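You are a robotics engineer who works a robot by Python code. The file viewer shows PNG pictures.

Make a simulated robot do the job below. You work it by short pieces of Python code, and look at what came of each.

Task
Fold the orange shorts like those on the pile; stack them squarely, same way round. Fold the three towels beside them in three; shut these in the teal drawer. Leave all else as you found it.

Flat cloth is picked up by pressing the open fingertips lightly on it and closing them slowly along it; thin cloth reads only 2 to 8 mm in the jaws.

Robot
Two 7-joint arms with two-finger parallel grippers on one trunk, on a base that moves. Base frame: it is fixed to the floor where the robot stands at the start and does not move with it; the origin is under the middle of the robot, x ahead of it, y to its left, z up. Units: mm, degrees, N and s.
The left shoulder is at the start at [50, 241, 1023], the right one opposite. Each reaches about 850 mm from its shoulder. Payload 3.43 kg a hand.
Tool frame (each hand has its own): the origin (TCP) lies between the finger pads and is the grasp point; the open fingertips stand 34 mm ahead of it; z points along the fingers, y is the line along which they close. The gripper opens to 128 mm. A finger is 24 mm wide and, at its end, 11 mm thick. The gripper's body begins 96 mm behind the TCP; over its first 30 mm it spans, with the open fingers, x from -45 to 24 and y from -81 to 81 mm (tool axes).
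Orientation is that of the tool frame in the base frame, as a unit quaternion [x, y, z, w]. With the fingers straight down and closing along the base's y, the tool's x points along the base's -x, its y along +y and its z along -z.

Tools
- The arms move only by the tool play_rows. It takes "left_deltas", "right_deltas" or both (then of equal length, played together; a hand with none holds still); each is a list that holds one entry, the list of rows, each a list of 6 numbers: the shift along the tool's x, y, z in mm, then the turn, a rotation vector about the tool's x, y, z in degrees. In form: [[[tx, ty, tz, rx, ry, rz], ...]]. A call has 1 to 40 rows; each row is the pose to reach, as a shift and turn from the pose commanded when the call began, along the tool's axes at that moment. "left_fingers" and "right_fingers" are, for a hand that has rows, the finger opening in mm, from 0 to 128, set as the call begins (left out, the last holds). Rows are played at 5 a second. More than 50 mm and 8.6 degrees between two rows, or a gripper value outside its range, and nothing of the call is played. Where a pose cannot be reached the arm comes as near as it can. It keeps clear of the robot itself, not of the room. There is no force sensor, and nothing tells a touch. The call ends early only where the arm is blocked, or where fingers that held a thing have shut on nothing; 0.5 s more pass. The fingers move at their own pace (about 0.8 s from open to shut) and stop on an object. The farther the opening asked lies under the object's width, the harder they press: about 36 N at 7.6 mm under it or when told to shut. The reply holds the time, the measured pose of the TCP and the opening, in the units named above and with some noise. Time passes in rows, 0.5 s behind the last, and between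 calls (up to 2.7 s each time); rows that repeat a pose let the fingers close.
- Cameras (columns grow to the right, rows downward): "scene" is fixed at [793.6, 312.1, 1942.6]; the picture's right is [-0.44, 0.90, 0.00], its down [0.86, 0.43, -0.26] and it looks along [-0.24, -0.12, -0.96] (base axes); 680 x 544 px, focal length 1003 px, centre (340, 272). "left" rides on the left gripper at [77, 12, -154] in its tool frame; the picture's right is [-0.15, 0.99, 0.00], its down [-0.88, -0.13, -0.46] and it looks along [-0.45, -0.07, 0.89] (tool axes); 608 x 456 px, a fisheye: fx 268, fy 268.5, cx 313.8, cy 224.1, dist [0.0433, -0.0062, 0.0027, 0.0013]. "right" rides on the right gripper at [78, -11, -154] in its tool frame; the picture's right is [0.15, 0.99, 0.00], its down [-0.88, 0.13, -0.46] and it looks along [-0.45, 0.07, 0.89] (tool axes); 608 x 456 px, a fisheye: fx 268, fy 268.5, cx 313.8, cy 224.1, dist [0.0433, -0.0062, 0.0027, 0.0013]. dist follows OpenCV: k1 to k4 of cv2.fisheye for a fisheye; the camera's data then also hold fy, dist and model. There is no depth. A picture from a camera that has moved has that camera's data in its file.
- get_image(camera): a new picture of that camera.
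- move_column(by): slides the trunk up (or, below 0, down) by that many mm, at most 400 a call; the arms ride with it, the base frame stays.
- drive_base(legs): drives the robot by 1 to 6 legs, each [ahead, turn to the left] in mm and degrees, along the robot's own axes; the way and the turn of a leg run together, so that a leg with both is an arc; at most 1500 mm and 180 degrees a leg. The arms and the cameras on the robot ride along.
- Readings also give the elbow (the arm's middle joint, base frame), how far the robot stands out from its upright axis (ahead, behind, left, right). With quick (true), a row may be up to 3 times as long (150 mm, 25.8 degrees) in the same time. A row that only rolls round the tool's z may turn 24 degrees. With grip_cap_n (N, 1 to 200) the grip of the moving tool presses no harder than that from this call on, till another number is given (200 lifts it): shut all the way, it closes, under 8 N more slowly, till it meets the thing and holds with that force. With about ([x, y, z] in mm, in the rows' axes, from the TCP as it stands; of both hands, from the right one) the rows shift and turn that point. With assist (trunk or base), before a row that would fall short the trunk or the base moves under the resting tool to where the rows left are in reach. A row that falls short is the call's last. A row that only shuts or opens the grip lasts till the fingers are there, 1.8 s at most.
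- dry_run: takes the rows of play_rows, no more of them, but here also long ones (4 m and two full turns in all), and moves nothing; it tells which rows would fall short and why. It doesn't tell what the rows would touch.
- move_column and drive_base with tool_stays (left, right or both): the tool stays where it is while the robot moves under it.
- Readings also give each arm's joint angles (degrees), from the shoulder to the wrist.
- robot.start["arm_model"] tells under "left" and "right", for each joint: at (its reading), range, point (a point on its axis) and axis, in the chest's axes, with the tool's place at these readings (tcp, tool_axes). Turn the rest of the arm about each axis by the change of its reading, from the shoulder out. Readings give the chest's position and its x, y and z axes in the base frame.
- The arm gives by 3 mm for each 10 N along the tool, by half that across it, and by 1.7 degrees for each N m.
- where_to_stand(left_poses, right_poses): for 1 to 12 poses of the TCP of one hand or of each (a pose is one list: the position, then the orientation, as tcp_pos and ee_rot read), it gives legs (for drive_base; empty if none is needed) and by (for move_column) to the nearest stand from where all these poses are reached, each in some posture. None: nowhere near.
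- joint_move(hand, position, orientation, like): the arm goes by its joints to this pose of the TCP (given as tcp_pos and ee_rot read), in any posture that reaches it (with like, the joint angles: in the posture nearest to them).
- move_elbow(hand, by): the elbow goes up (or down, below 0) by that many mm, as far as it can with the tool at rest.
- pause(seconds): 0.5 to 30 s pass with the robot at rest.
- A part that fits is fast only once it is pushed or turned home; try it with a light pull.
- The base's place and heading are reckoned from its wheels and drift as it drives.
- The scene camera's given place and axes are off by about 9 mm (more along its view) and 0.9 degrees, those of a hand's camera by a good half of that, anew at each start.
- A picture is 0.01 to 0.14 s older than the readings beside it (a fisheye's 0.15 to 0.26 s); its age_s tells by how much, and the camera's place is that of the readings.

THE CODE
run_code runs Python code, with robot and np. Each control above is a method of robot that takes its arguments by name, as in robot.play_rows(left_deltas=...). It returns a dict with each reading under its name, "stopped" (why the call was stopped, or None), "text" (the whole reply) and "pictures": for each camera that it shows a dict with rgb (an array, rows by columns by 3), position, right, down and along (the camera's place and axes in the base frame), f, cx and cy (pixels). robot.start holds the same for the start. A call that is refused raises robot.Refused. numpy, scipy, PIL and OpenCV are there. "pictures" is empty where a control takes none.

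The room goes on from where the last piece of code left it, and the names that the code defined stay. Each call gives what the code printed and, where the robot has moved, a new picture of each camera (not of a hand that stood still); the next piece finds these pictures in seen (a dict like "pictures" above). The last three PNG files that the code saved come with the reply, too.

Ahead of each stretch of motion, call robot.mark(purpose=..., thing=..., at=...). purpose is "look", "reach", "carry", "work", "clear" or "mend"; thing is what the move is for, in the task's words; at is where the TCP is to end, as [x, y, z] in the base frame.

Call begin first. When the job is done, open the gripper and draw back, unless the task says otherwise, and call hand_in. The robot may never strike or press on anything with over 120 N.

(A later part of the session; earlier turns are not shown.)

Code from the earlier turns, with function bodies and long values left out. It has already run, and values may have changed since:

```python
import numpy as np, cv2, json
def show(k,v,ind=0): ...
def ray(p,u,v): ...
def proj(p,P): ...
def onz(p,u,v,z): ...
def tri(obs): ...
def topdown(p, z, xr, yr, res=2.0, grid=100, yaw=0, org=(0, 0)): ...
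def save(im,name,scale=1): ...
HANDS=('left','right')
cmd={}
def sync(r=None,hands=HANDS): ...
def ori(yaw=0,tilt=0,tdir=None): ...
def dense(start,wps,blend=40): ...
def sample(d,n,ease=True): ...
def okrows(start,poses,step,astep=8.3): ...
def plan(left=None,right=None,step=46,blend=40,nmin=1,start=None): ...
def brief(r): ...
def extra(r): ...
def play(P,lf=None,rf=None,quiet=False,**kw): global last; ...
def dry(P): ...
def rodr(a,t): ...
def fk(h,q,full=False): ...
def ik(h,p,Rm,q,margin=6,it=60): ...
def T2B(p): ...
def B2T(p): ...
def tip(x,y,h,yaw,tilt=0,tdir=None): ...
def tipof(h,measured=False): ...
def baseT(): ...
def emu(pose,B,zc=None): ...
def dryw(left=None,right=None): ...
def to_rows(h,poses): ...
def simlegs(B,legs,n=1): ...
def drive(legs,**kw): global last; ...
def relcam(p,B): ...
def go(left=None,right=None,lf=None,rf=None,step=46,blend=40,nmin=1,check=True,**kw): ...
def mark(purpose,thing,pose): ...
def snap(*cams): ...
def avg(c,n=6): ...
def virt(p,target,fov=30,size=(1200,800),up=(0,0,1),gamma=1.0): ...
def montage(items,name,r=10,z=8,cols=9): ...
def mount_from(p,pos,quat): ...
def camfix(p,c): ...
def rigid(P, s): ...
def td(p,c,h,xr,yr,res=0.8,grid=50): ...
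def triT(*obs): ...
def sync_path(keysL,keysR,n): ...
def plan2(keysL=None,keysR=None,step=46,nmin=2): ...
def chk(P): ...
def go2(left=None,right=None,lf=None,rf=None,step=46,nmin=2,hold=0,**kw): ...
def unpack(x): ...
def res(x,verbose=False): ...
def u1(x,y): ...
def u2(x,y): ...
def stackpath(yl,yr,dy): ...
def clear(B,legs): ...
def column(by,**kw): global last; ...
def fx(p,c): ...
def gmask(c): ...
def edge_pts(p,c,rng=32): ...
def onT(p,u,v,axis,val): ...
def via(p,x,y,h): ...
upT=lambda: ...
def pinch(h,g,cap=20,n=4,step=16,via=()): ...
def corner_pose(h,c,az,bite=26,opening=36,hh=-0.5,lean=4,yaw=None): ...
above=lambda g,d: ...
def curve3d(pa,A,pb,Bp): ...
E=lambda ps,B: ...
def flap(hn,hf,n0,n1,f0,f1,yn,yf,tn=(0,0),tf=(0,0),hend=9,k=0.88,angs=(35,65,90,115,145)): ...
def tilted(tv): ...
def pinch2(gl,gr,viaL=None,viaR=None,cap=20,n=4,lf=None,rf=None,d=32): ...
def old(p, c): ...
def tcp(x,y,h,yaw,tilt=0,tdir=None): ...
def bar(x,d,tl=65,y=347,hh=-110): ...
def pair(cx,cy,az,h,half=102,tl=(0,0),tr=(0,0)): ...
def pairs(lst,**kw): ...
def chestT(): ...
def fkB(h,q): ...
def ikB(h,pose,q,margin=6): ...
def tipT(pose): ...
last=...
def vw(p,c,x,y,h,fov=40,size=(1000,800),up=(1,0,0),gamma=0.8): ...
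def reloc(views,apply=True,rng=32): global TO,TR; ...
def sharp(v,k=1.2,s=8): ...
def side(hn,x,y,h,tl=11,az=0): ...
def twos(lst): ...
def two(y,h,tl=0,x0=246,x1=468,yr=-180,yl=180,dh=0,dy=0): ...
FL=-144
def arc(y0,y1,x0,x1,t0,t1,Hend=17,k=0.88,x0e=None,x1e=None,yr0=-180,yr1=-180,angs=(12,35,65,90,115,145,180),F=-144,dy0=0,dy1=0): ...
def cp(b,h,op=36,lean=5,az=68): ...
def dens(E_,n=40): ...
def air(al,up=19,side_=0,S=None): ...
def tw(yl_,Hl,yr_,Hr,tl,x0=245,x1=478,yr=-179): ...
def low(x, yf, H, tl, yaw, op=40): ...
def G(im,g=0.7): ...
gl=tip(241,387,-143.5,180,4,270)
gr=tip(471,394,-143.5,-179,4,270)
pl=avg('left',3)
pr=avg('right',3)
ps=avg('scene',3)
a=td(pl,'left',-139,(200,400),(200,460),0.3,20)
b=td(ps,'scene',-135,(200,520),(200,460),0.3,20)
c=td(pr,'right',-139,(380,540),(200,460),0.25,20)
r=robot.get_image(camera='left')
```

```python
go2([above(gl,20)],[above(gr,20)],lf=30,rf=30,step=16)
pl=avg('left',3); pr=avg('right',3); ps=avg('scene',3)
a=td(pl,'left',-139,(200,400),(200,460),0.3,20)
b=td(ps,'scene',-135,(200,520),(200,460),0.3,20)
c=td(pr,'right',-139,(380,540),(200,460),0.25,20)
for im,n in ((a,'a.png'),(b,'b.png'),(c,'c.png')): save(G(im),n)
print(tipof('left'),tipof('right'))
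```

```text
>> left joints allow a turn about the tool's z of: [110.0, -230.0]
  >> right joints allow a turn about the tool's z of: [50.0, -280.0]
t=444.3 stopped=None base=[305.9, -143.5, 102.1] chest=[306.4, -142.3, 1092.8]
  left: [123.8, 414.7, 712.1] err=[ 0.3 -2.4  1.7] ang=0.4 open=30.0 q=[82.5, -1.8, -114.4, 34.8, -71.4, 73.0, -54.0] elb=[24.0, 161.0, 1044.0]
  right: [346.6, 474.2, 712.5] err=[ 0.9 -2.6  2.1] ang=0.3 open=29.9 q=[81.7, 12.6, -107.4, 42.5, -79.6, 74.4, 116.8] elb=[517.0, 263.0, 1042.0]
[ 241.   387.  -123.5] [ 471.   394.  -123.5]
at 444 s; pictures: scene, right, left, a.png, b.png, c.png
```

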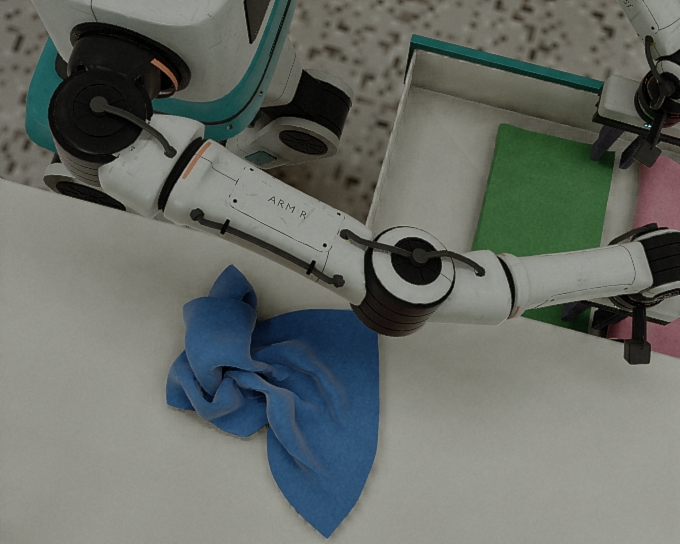

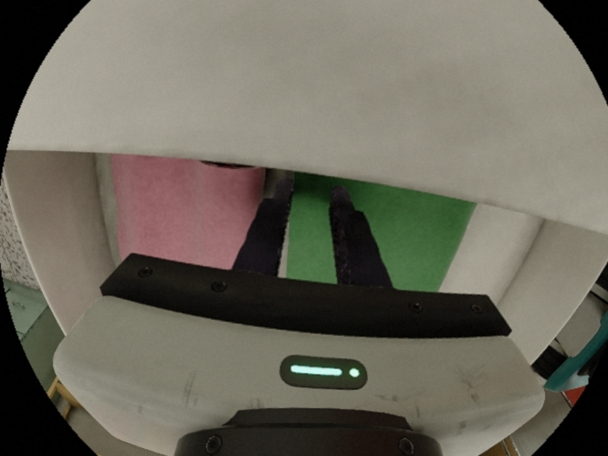

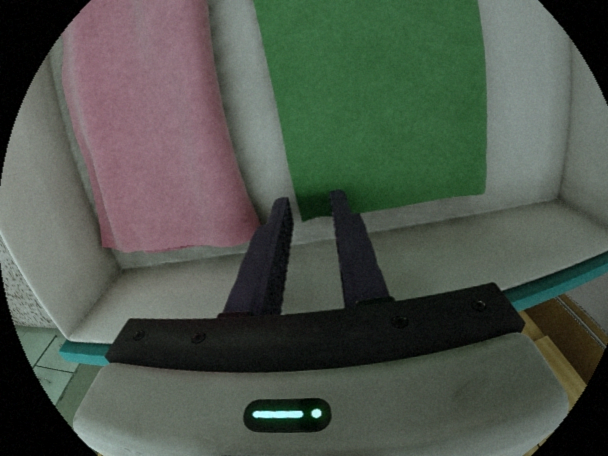

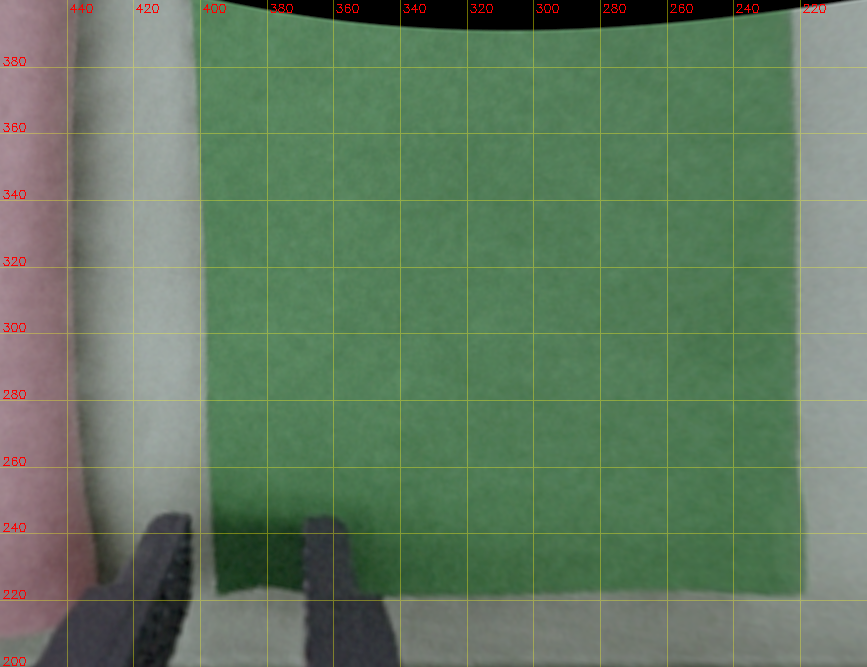

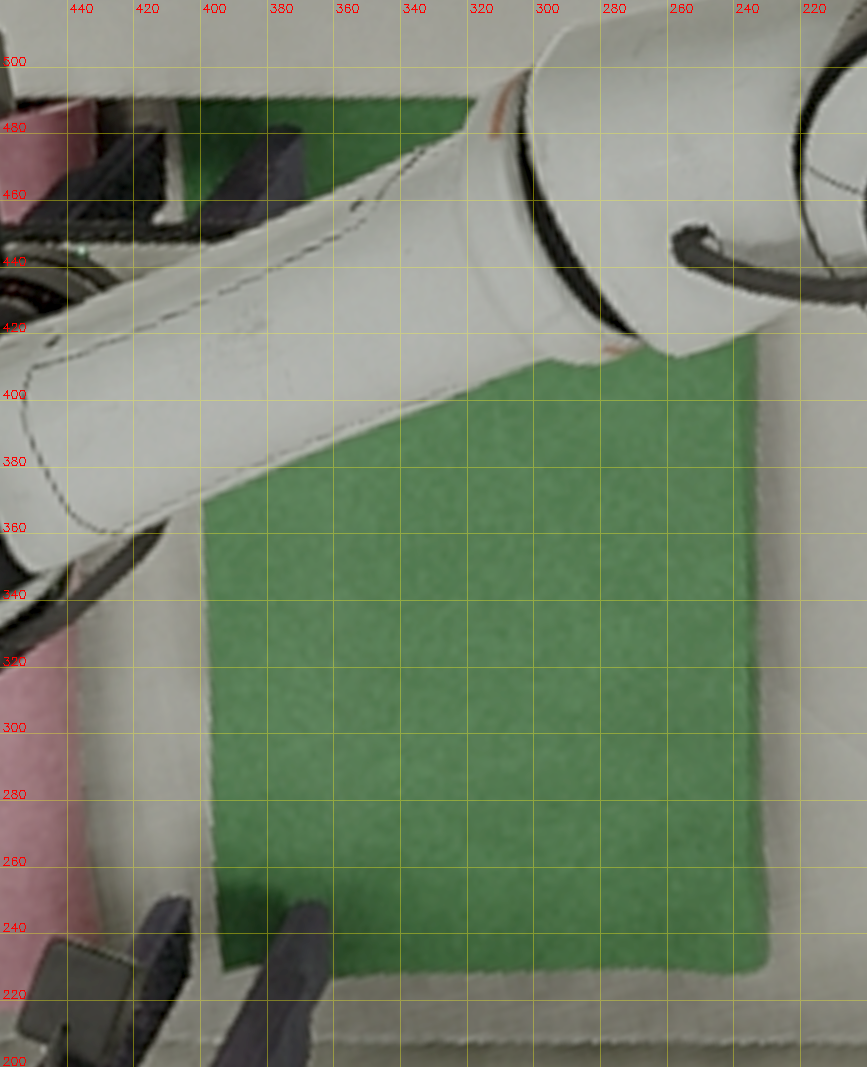

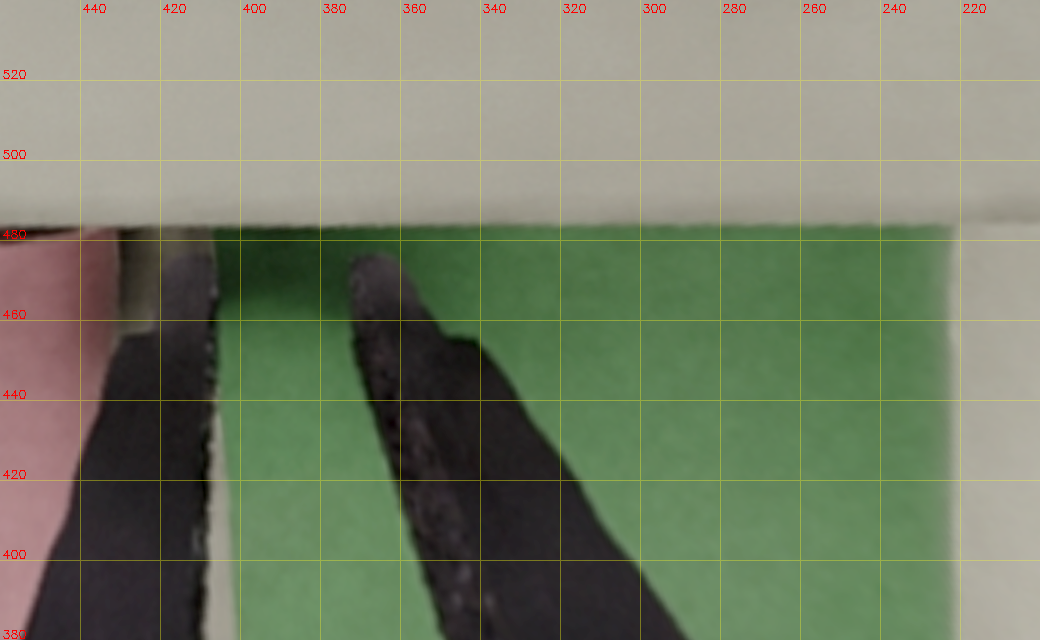

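```python
sync(last)
gl=tip(241,389.5,-143.5,180,4,270); gr=tip(471,399,-143.5,-179,4,270)
go2([above(gl,9),gl],[above(gr,9),gr],step=12,quiet=True)
print('press err',[np.array(last[h+'_tcp_pos'])-cmd[h][0] for h in HANDS])
pl=avg('left',2); pr=avg('right',2)
a=vw(pl,'left',260,385,-138,fov=45,size=(900,800),gamma=0.65)['rgb']
c=vw(pr,'right',460,395,-138,fov=45,size=(900,800),gamma=0.65)['rgb']
save(sharp(a),'a.png'); save(sharp(c),'c.png')
```

```text
>> left joints allow a turn about the tool's z of: [110.0, -230.0]
  >> right joints allow a turn about the tool's z of: [60.0, -280.0]
press err [array([-0.1, -0.1,  4.1]), array([-0.6, -0.1,  2. ])]
at 445 s; pictures: scene, right, left, a.png, c.png
```

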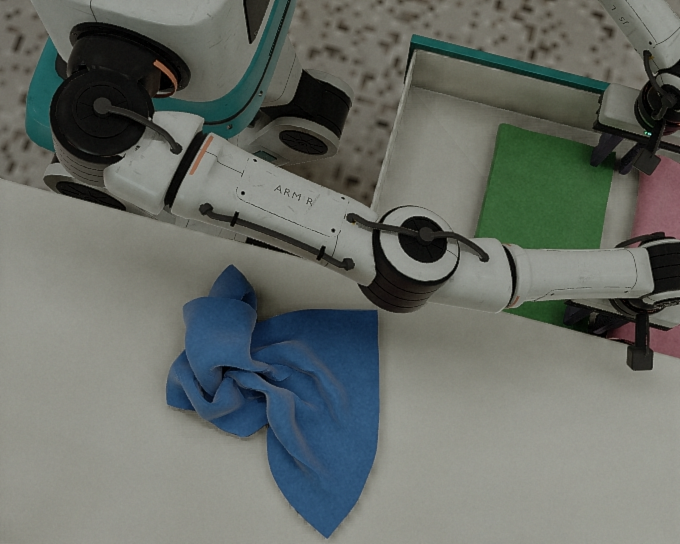

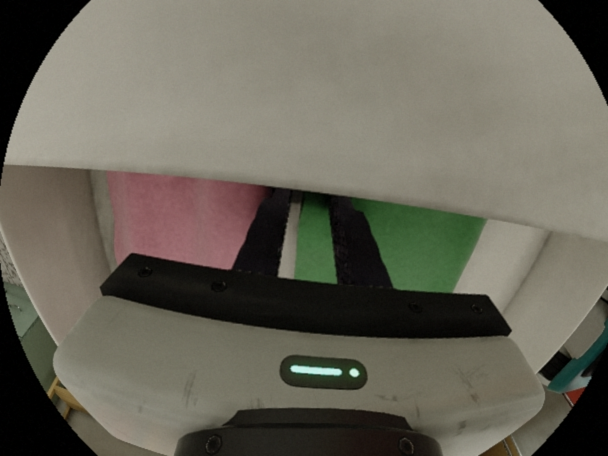

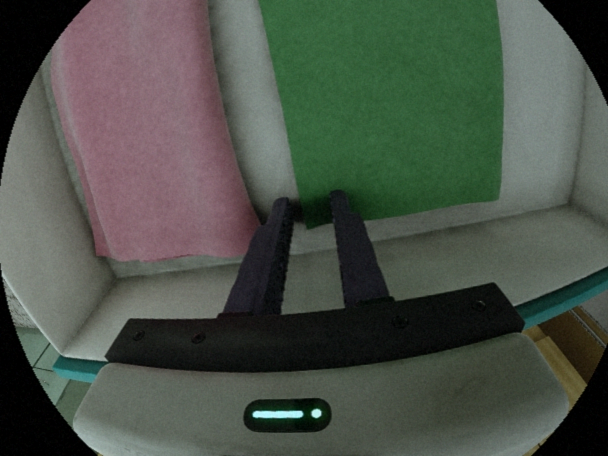

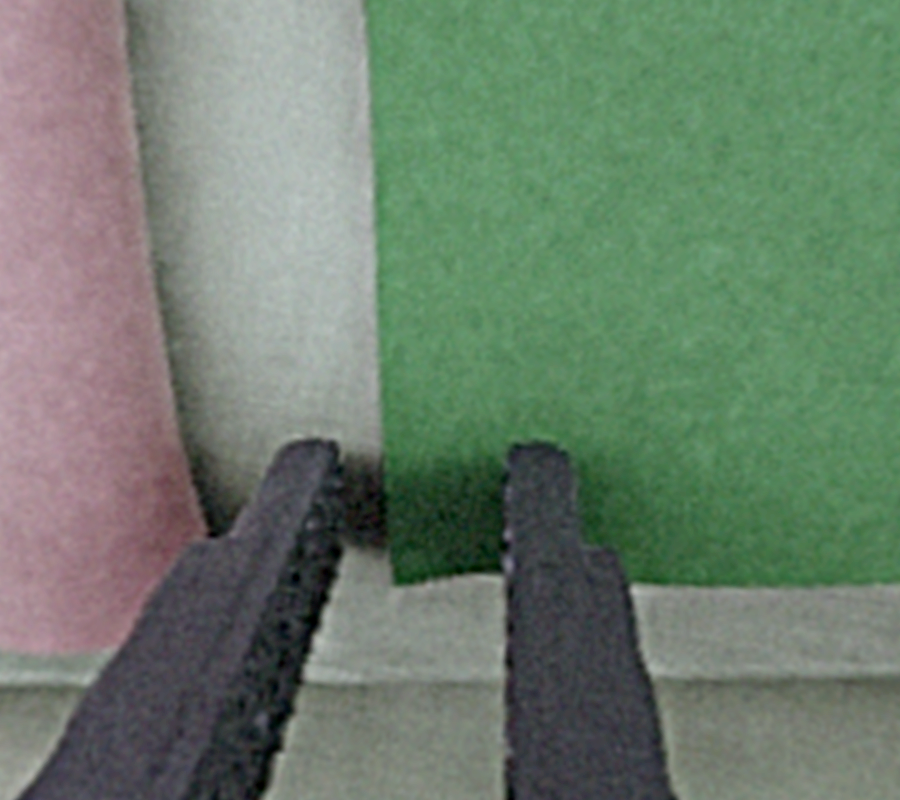

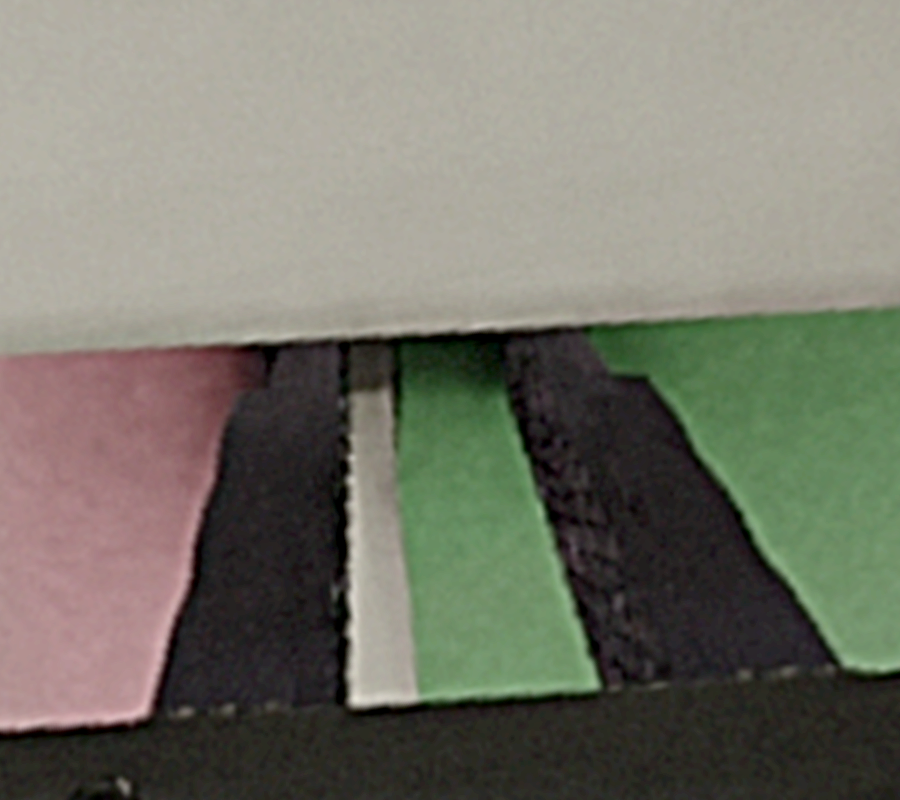

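```python
play({'left':[gl]*4,'right':[gr]*4},lf=0,rf=0,grip_cap_n=30,quiet=True)
print(last['left_opening'],last['right_opening'])
A=[tip(241.5,386,FL+14,180,1,90),tip(242,378,FL+40,180,6,90)]; B=[tip(471.5,395,FL+14,-179,1,90),tip(473,386,FL+41,-179,6,90)]
go2(A,B,step=16,grip_cap_n=60)
pl=avg('left',2); pr=avg('right',2)
a=vw(pl,'left',260,365,-118,fov=55,size=(900,800),gamma=0.65)['rgb']
c=vw(pr,'right',470,375,-118,fov=55,size=(900,800),gamma=0.65)['rgb']
save(sharp(a),'a.png'); save(sharp(c),'c.png')
```

```text
>> left joints allow a turn about the tool's z of: [110.0, -230.0]
  >> right joints allow a turn about the tool's z of: [60.0, -280.0]
2.7 2.9
  >> left joints allow a turn about the tool's z of: [130.0, -210.0]
  >> right joints allow a turn about the tool's z of: [40.0, -300.0]
t=449.0 stopped=None base=[305.9, -143.5, 102.1] chest=[306.4, -142.1, 1092.8]
  left: [127.9, 403.4, 730.2] err=[-0.   0.6  0.4] ang=0.4 open=2.5 q=[90.5, 7.1, -118.8, 61.7, -80.0, 61.8, -35.4] elb=[-25.0, 155.0, 1086.0]
  right: [350.5, 464.2, 731.3] err=[-0.4  0.5  0.5] ang=0.4 open=2.9 q=[87.1, 23.4, -110.4, 67.1, -87.9, 64.8, 132.3] elb=[575.0, 264.0, 1071.0]
at 449 s; pictures: scene, right, left, a.png, c.png
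```

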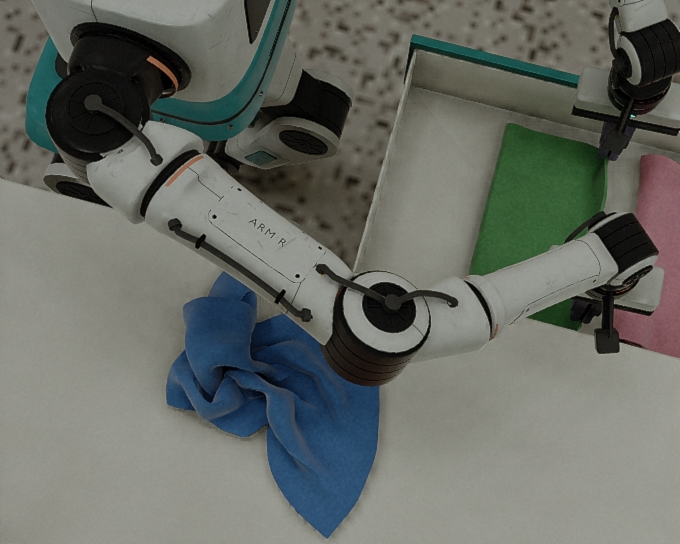

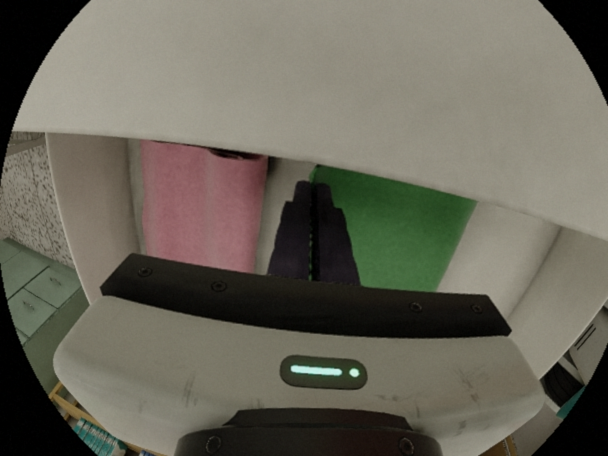

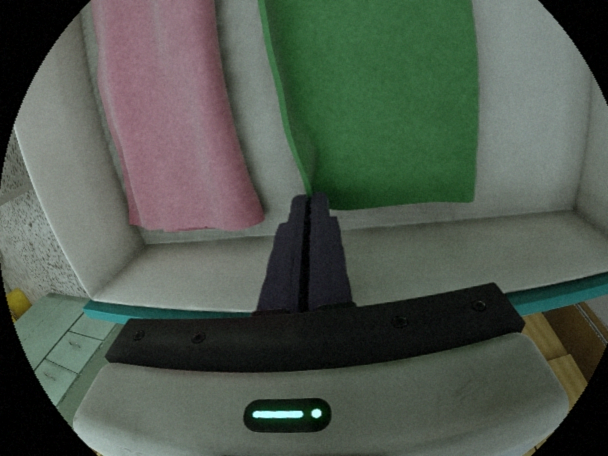

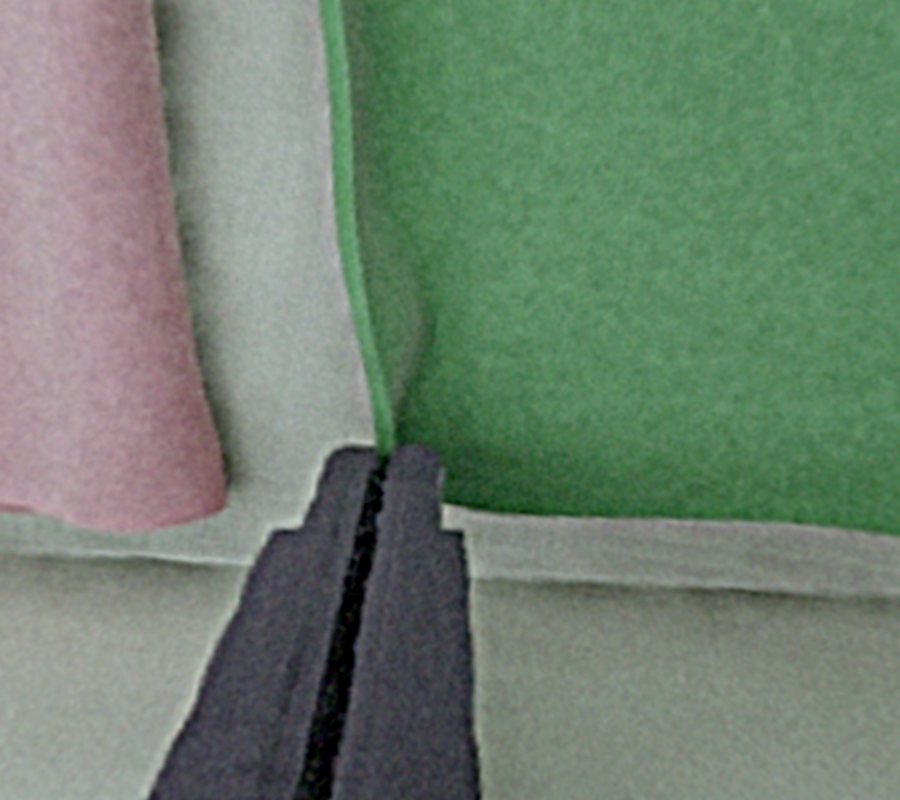

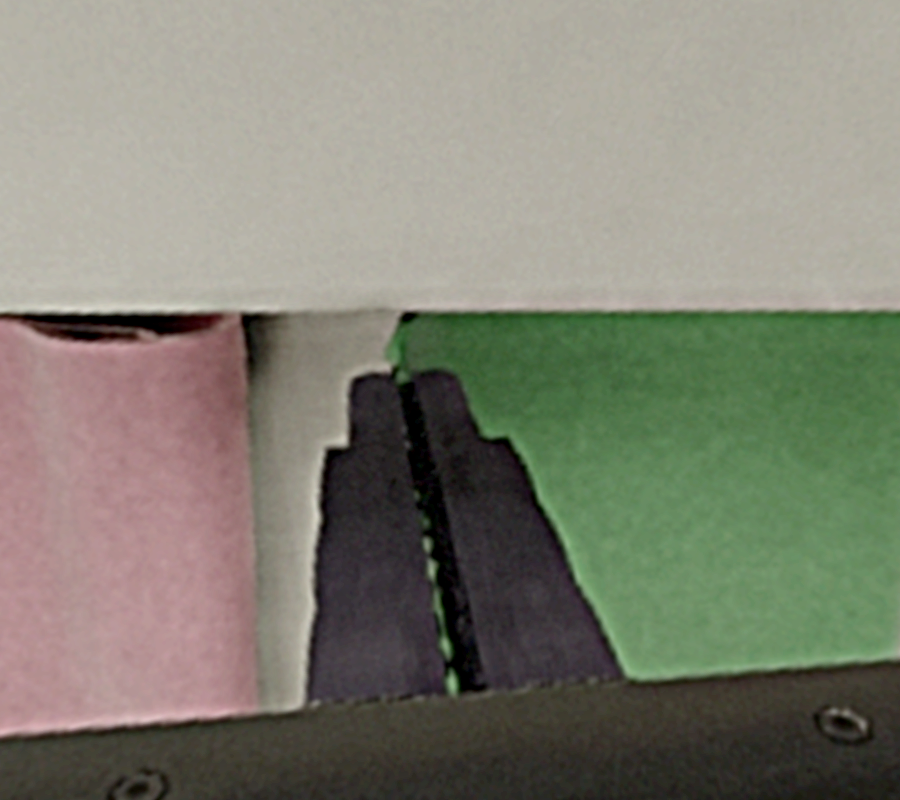

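```python
ps0=avg('scene',3)
keys=[(358,78,6),(330,111,4),(296,131,2),(262,135,0)]
A=[tip(243+i,y,FL+H,180,t,90) for i,(y,H,t) in enumerate(keys)]; B=[tip(474+1.5*i,y+5-i,FL+H+1+i,-179,t,90) for i,(y,H,t) in enumerate(keys)]
go2(A,B,step=26)
pl=avg('left',3); pr=avg('right',3); ps=avg('scene',3)
a=td(pl,'left',-138,(200,480),(180,460),0.3,20)
b=np.hstack([td(ps0,'scene',-135,(200,520),(200,420),0.35,20),td(ps,'scene',-135,(200,520),(200,420),0.35,20)])
c=td(pr,'right',-138,(340,540),(180,460),0.28,20)
for im,n in ((a,'a.png'),(b,'b.png'),(c,'c.png')): save(G(im),n)
```

```text
>> left joints allow a turn about the tool's z of: [150.0, -210.0]
  >> right joints allow a turn about the tool's z of: [20.0, -320.0]
t=454.1 stopped=None base=[305.9, -143.5, 102.1] chest=[306.4, -142.1, 1092.1]
  left: [157.8, 294.7, 825.7] err=[0.1 0.4 0.7] ang=0.0 open=2.5 q=[106.1, 16.4, -116.3, 92.7, -74.6, 68.4, -18.9] elb=[-69.0, 129.0, 1167.0]
  right: [383.3, 351.1, 829.2] err=[-0.2  1.4  0.2] ang=0.3 open=2.9 q=[101.5, 38.3, -110.1, 100.0, -82.9, 75.9, 146.9] elb=[653.0, 239.0, 1136.0]
at 454 s; pictures: scene, right, left, a.png, b.png, c.png
```

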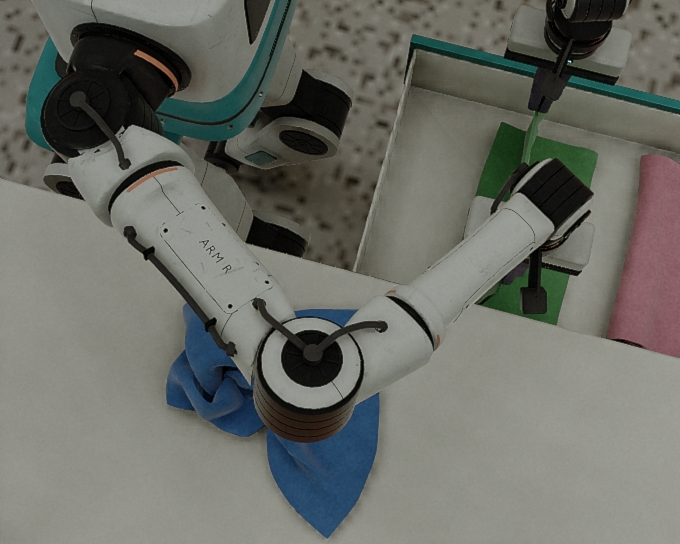

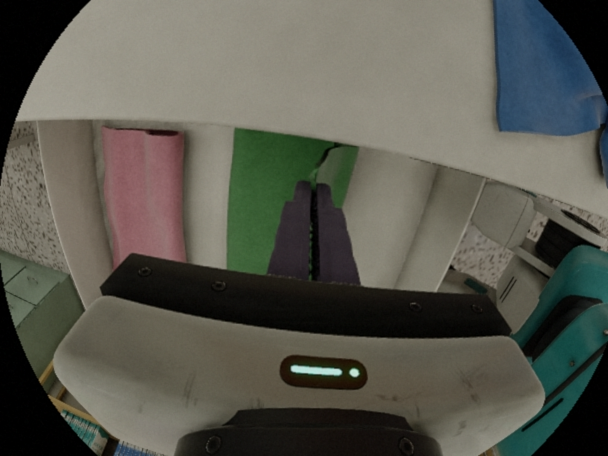

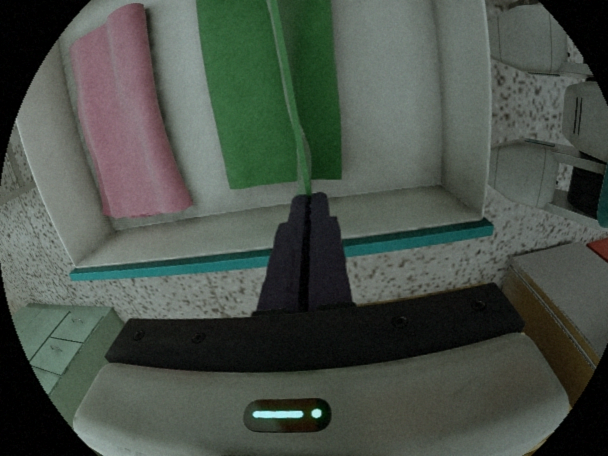

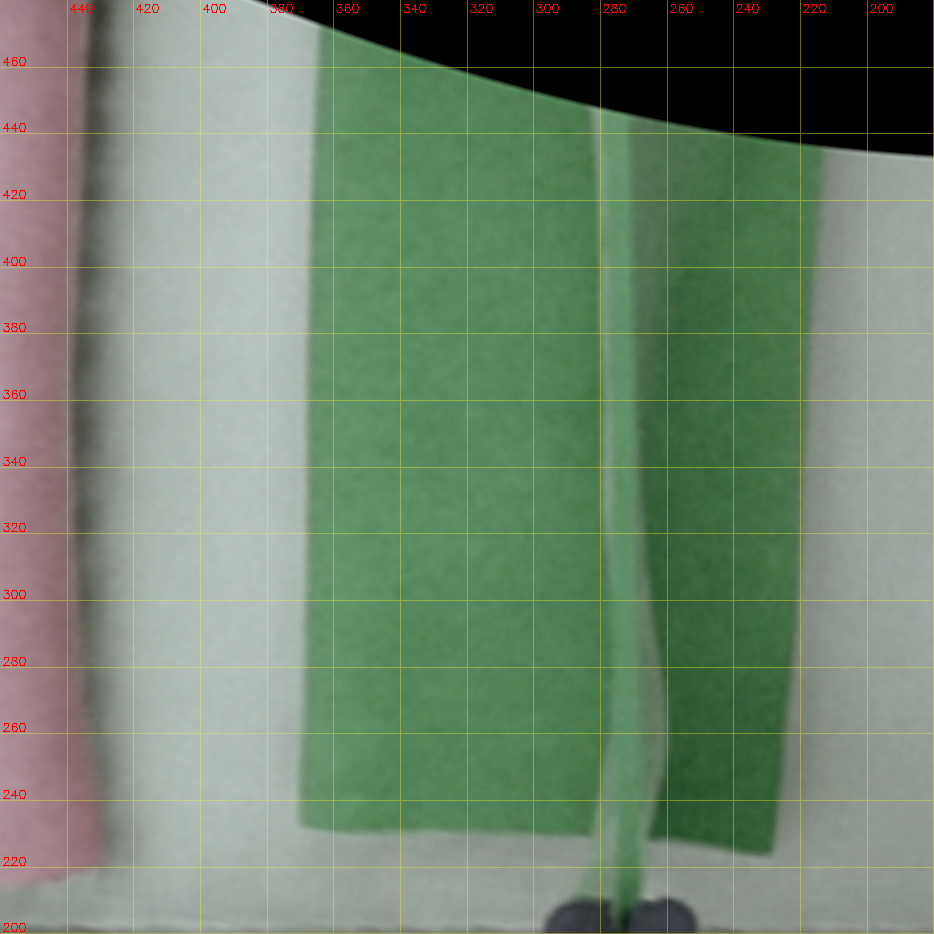

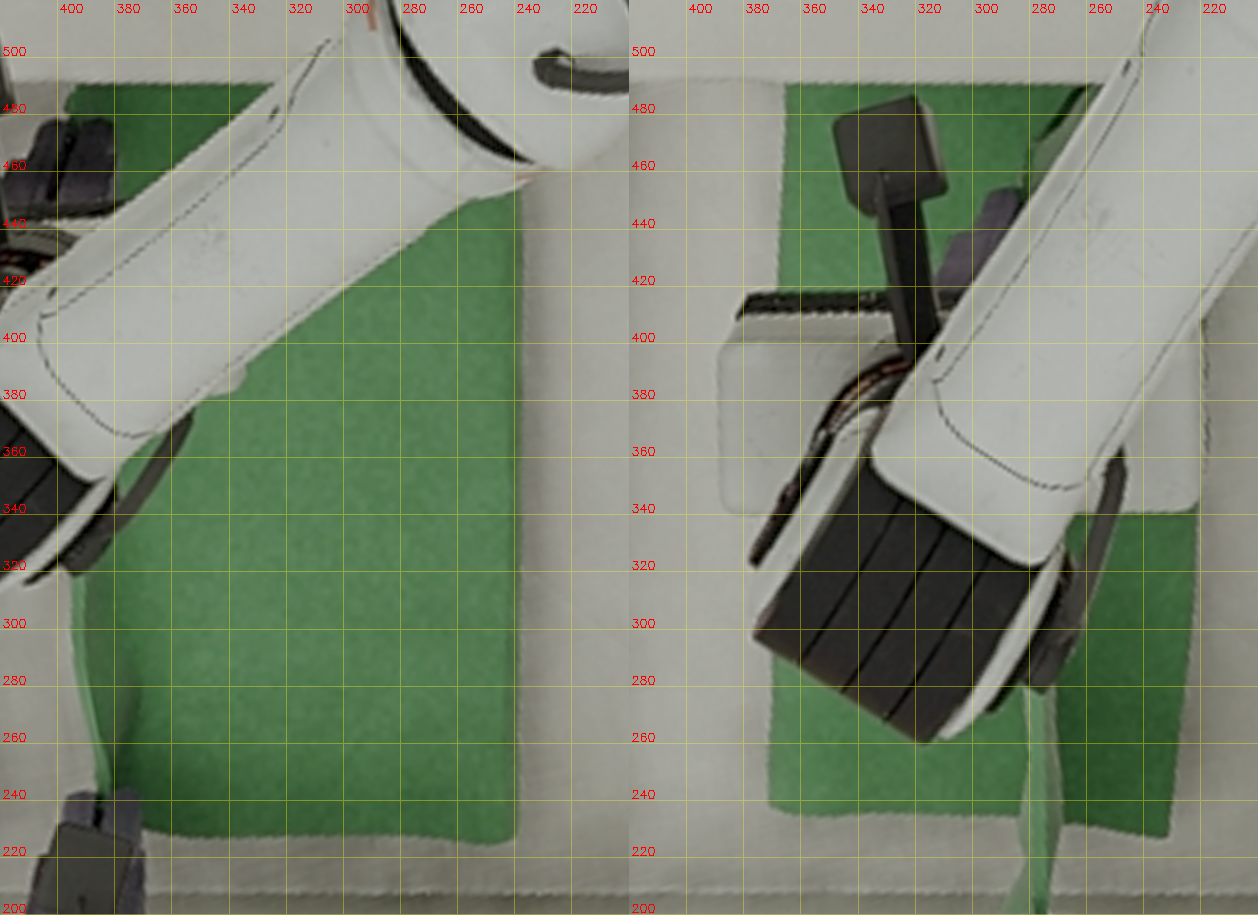

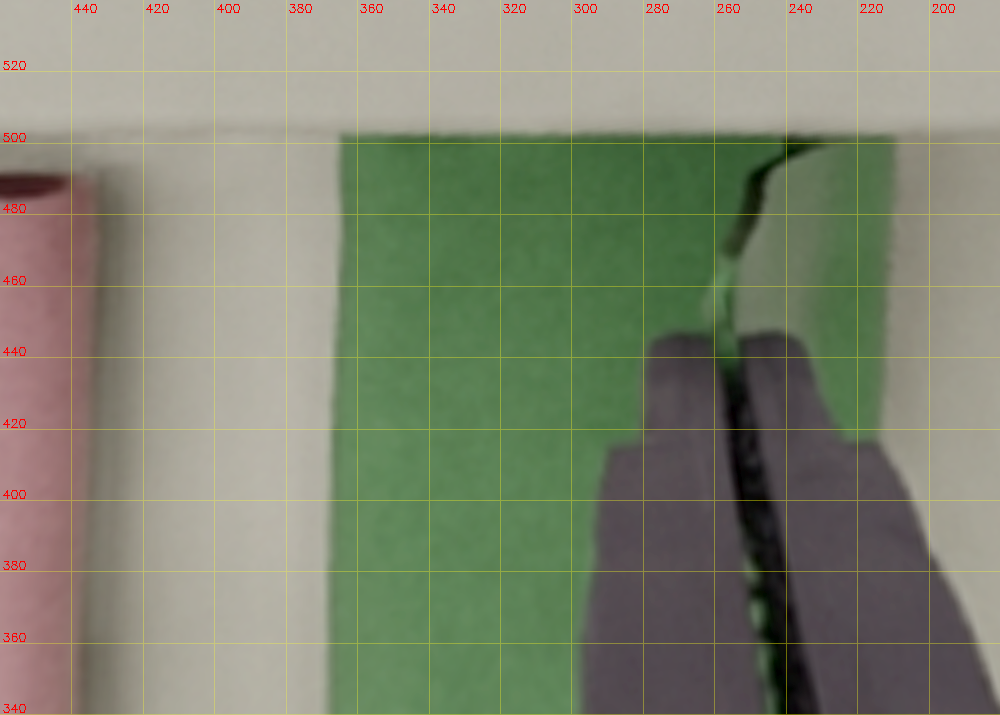

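```python
keys=[(290,114,2),(319,84,5),(339,50,8),(349,23,10)]
A=[tip(246.5+0.8*i,y,FL+H,180,t,270) for i,(y,H,t) in enumerate(keys)]; B=[tip(479+0.7*i,y-(3,6,7,7)[i],FL+H+(3,2,1,0)[i],-179,t,270) for i,(y,H,t) in enumerate(keys)]
mark('work','green towel',A[-1])
go2(A,B,step=24)
pl=avg('left',3); pr=avg('right',3); ps=avg('scene',3)
a=td(pl,'left',-132,(200,420),(180,460),0.3,20)
b=td(ps,'scene',-132,(200,520),(180,460),0.35,20)
c=td(pr,'right',-132,(340,540),(180,460),0.28,20)
for im,n in ((a,'a.png'),(b,'b.png'),(c,'c.png')): save(G(im),n)
```

```text
>> left joints allow a turn about the tool's z of: [120.0, -230.0]
  >> right joints allow a turn about the tool's z of: [50.0, -290.0]
t=456.8 stopped=None base=[305.8, -143.5, 102.1] chest=[306.5, -142.6, 1092.2]
  left: [139.7, 385.3, 714.1] err=[ 0.6 -0.   1.6] ang=0.1 open=2.1 q=[82.7, -2.1, -114.4, 36.6, -68.2, 77.8, -53.0] elb=[26.0, 162.0, 1045.0]
  right: [366.3, 433.5, 713.3] err=[-0.4  1.5  0.8] ang=0.3 open=2.9 q=[83.1, 18.0, -109.2, 52.4, -76.2, 77.6, 120.0] elb=[546.0, 264.0, 1050.0]
at 457 s; pictures: scene, right, left, a.png, b.png, c.png
```

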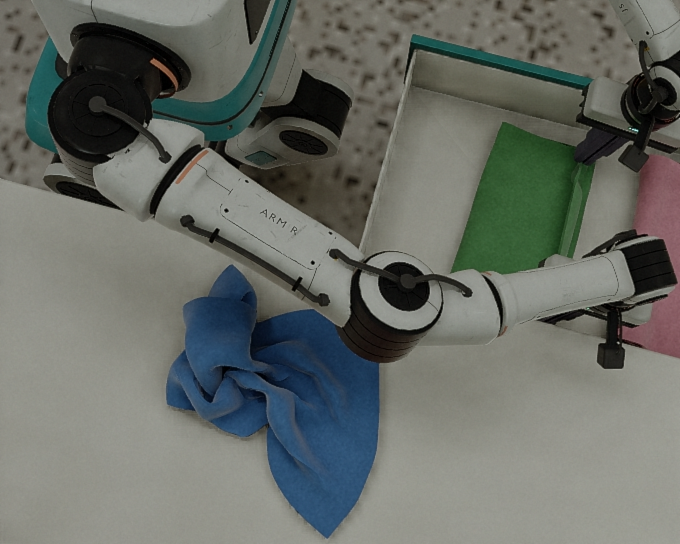

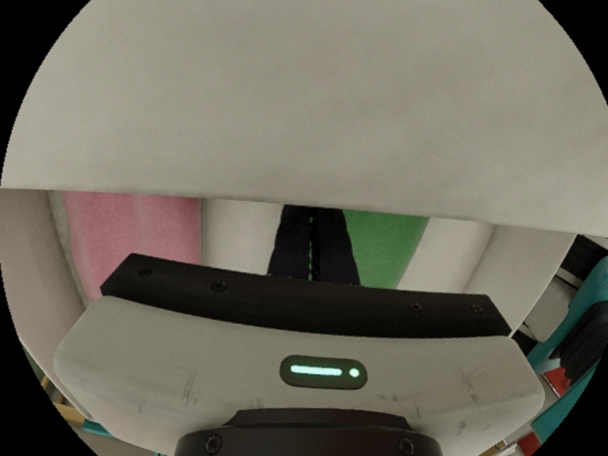

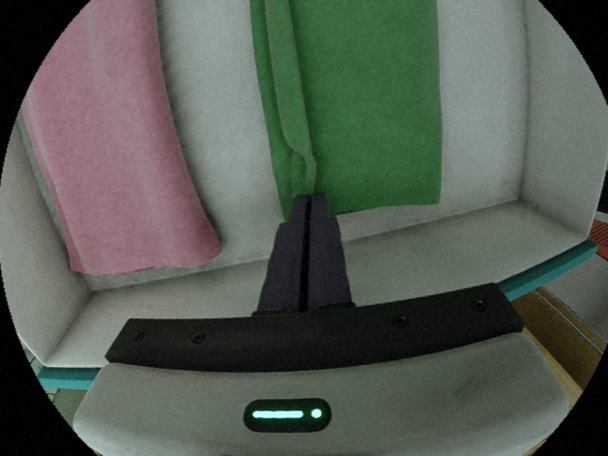

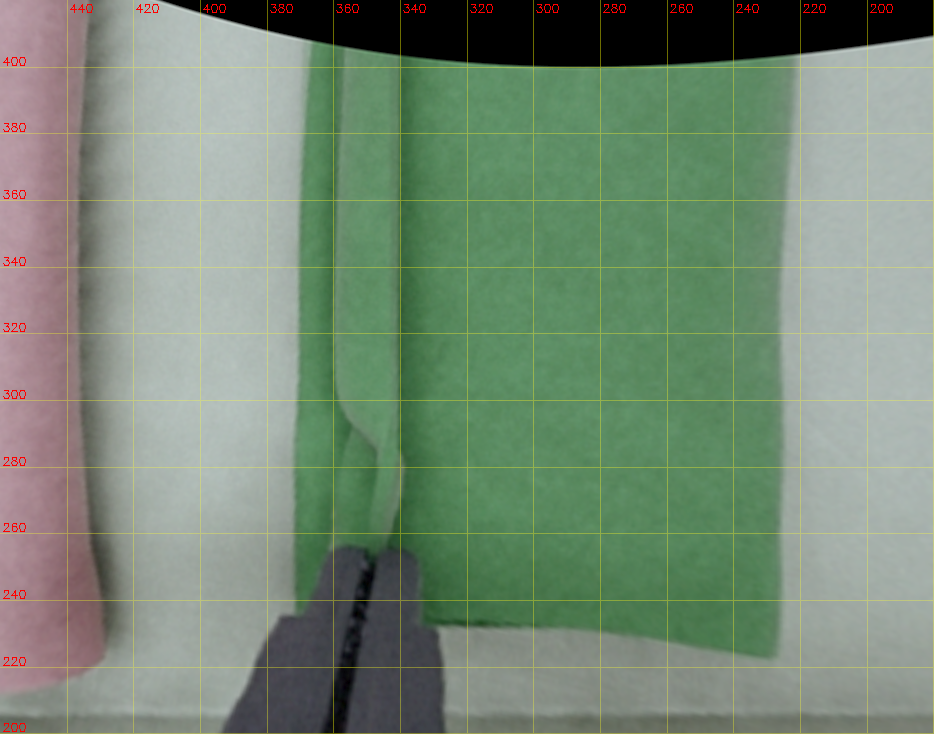

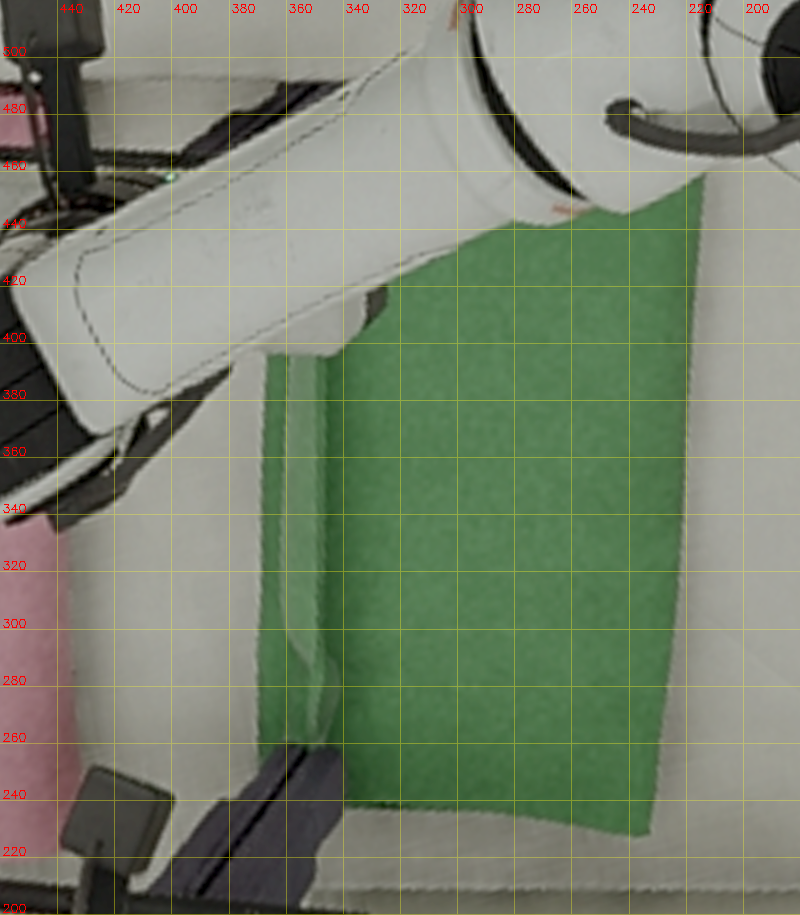

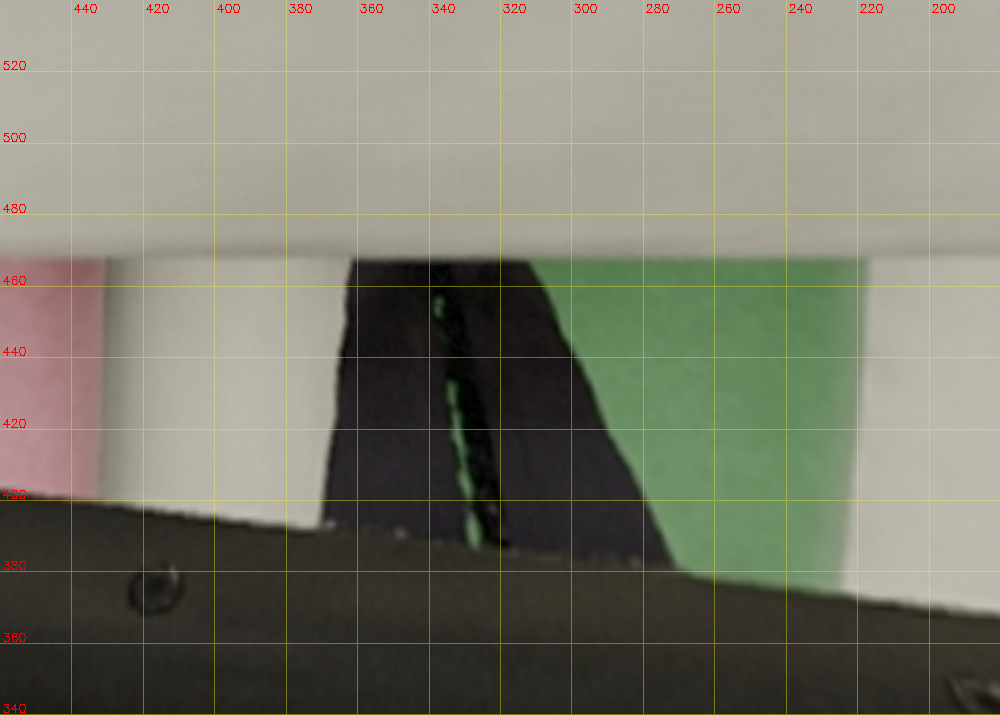

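```python
A=[tip(249,352,FL+27,180,8,270),tip(252,358,FL+38,180,4,270),tip(258,356,FL+58,180,0,270)]
B=[tip(481,345,FL+27,-179,8,270),tip(478,351,FL+38,-179,4,270),tip(470,349,FL+58,-179,0,270)]
mark('clear','green towel',A[-1])
play({'left':[cmd['left']]*2+A,'right':[cmd['right']]*2+B},lf=46,rf=46)
pl=avg('left',3); pr=avg('right',3); ps=avg('scene',3)
a=td(pl,'left',-130,(200,420),(180,460),0.3,20)
b=td(ps,'scene',-130,(200,520),(180,460),0.35,20)
c=td(pr,'right',-130,(340,540),(180,460),0.28,20)
for im,n in ((a,'a.png'),(b,'b.png'),(c,'c.png')): save(G(im),n)
```

```text
>> left joints allow a turn about the tool's z of: [130.0, -220.0]
  >> right joints allow a turn about the tool's z of: [40.0, -300.0]
t=459.0 stopped=None base=[305.8, -143.4, 102.1] chest=[306.4, -141.9, 1092.1]
  left: [148.4, 388.8, 748.2] err=[0.6 0.3 0.2] ang=0.3 open=45.5 q=[91.4, 4.8, -116.6, 59.0, -74.4, 68.5, -38.0] elb=[-12.0, 159.0, 1090.0]
  right: [355.3, 431.0, 748.2] err=[-0.4  0.5  0.2] ang=0.3 open=45.6 q=[89.7, 25.3, -110.5, 71.9, -83.4, 70.2, 133.0] elb=[585.0, 263.0, 1083.0]
at 459 s; pictures: scene, right, left, a.png, b.png, c.png
```

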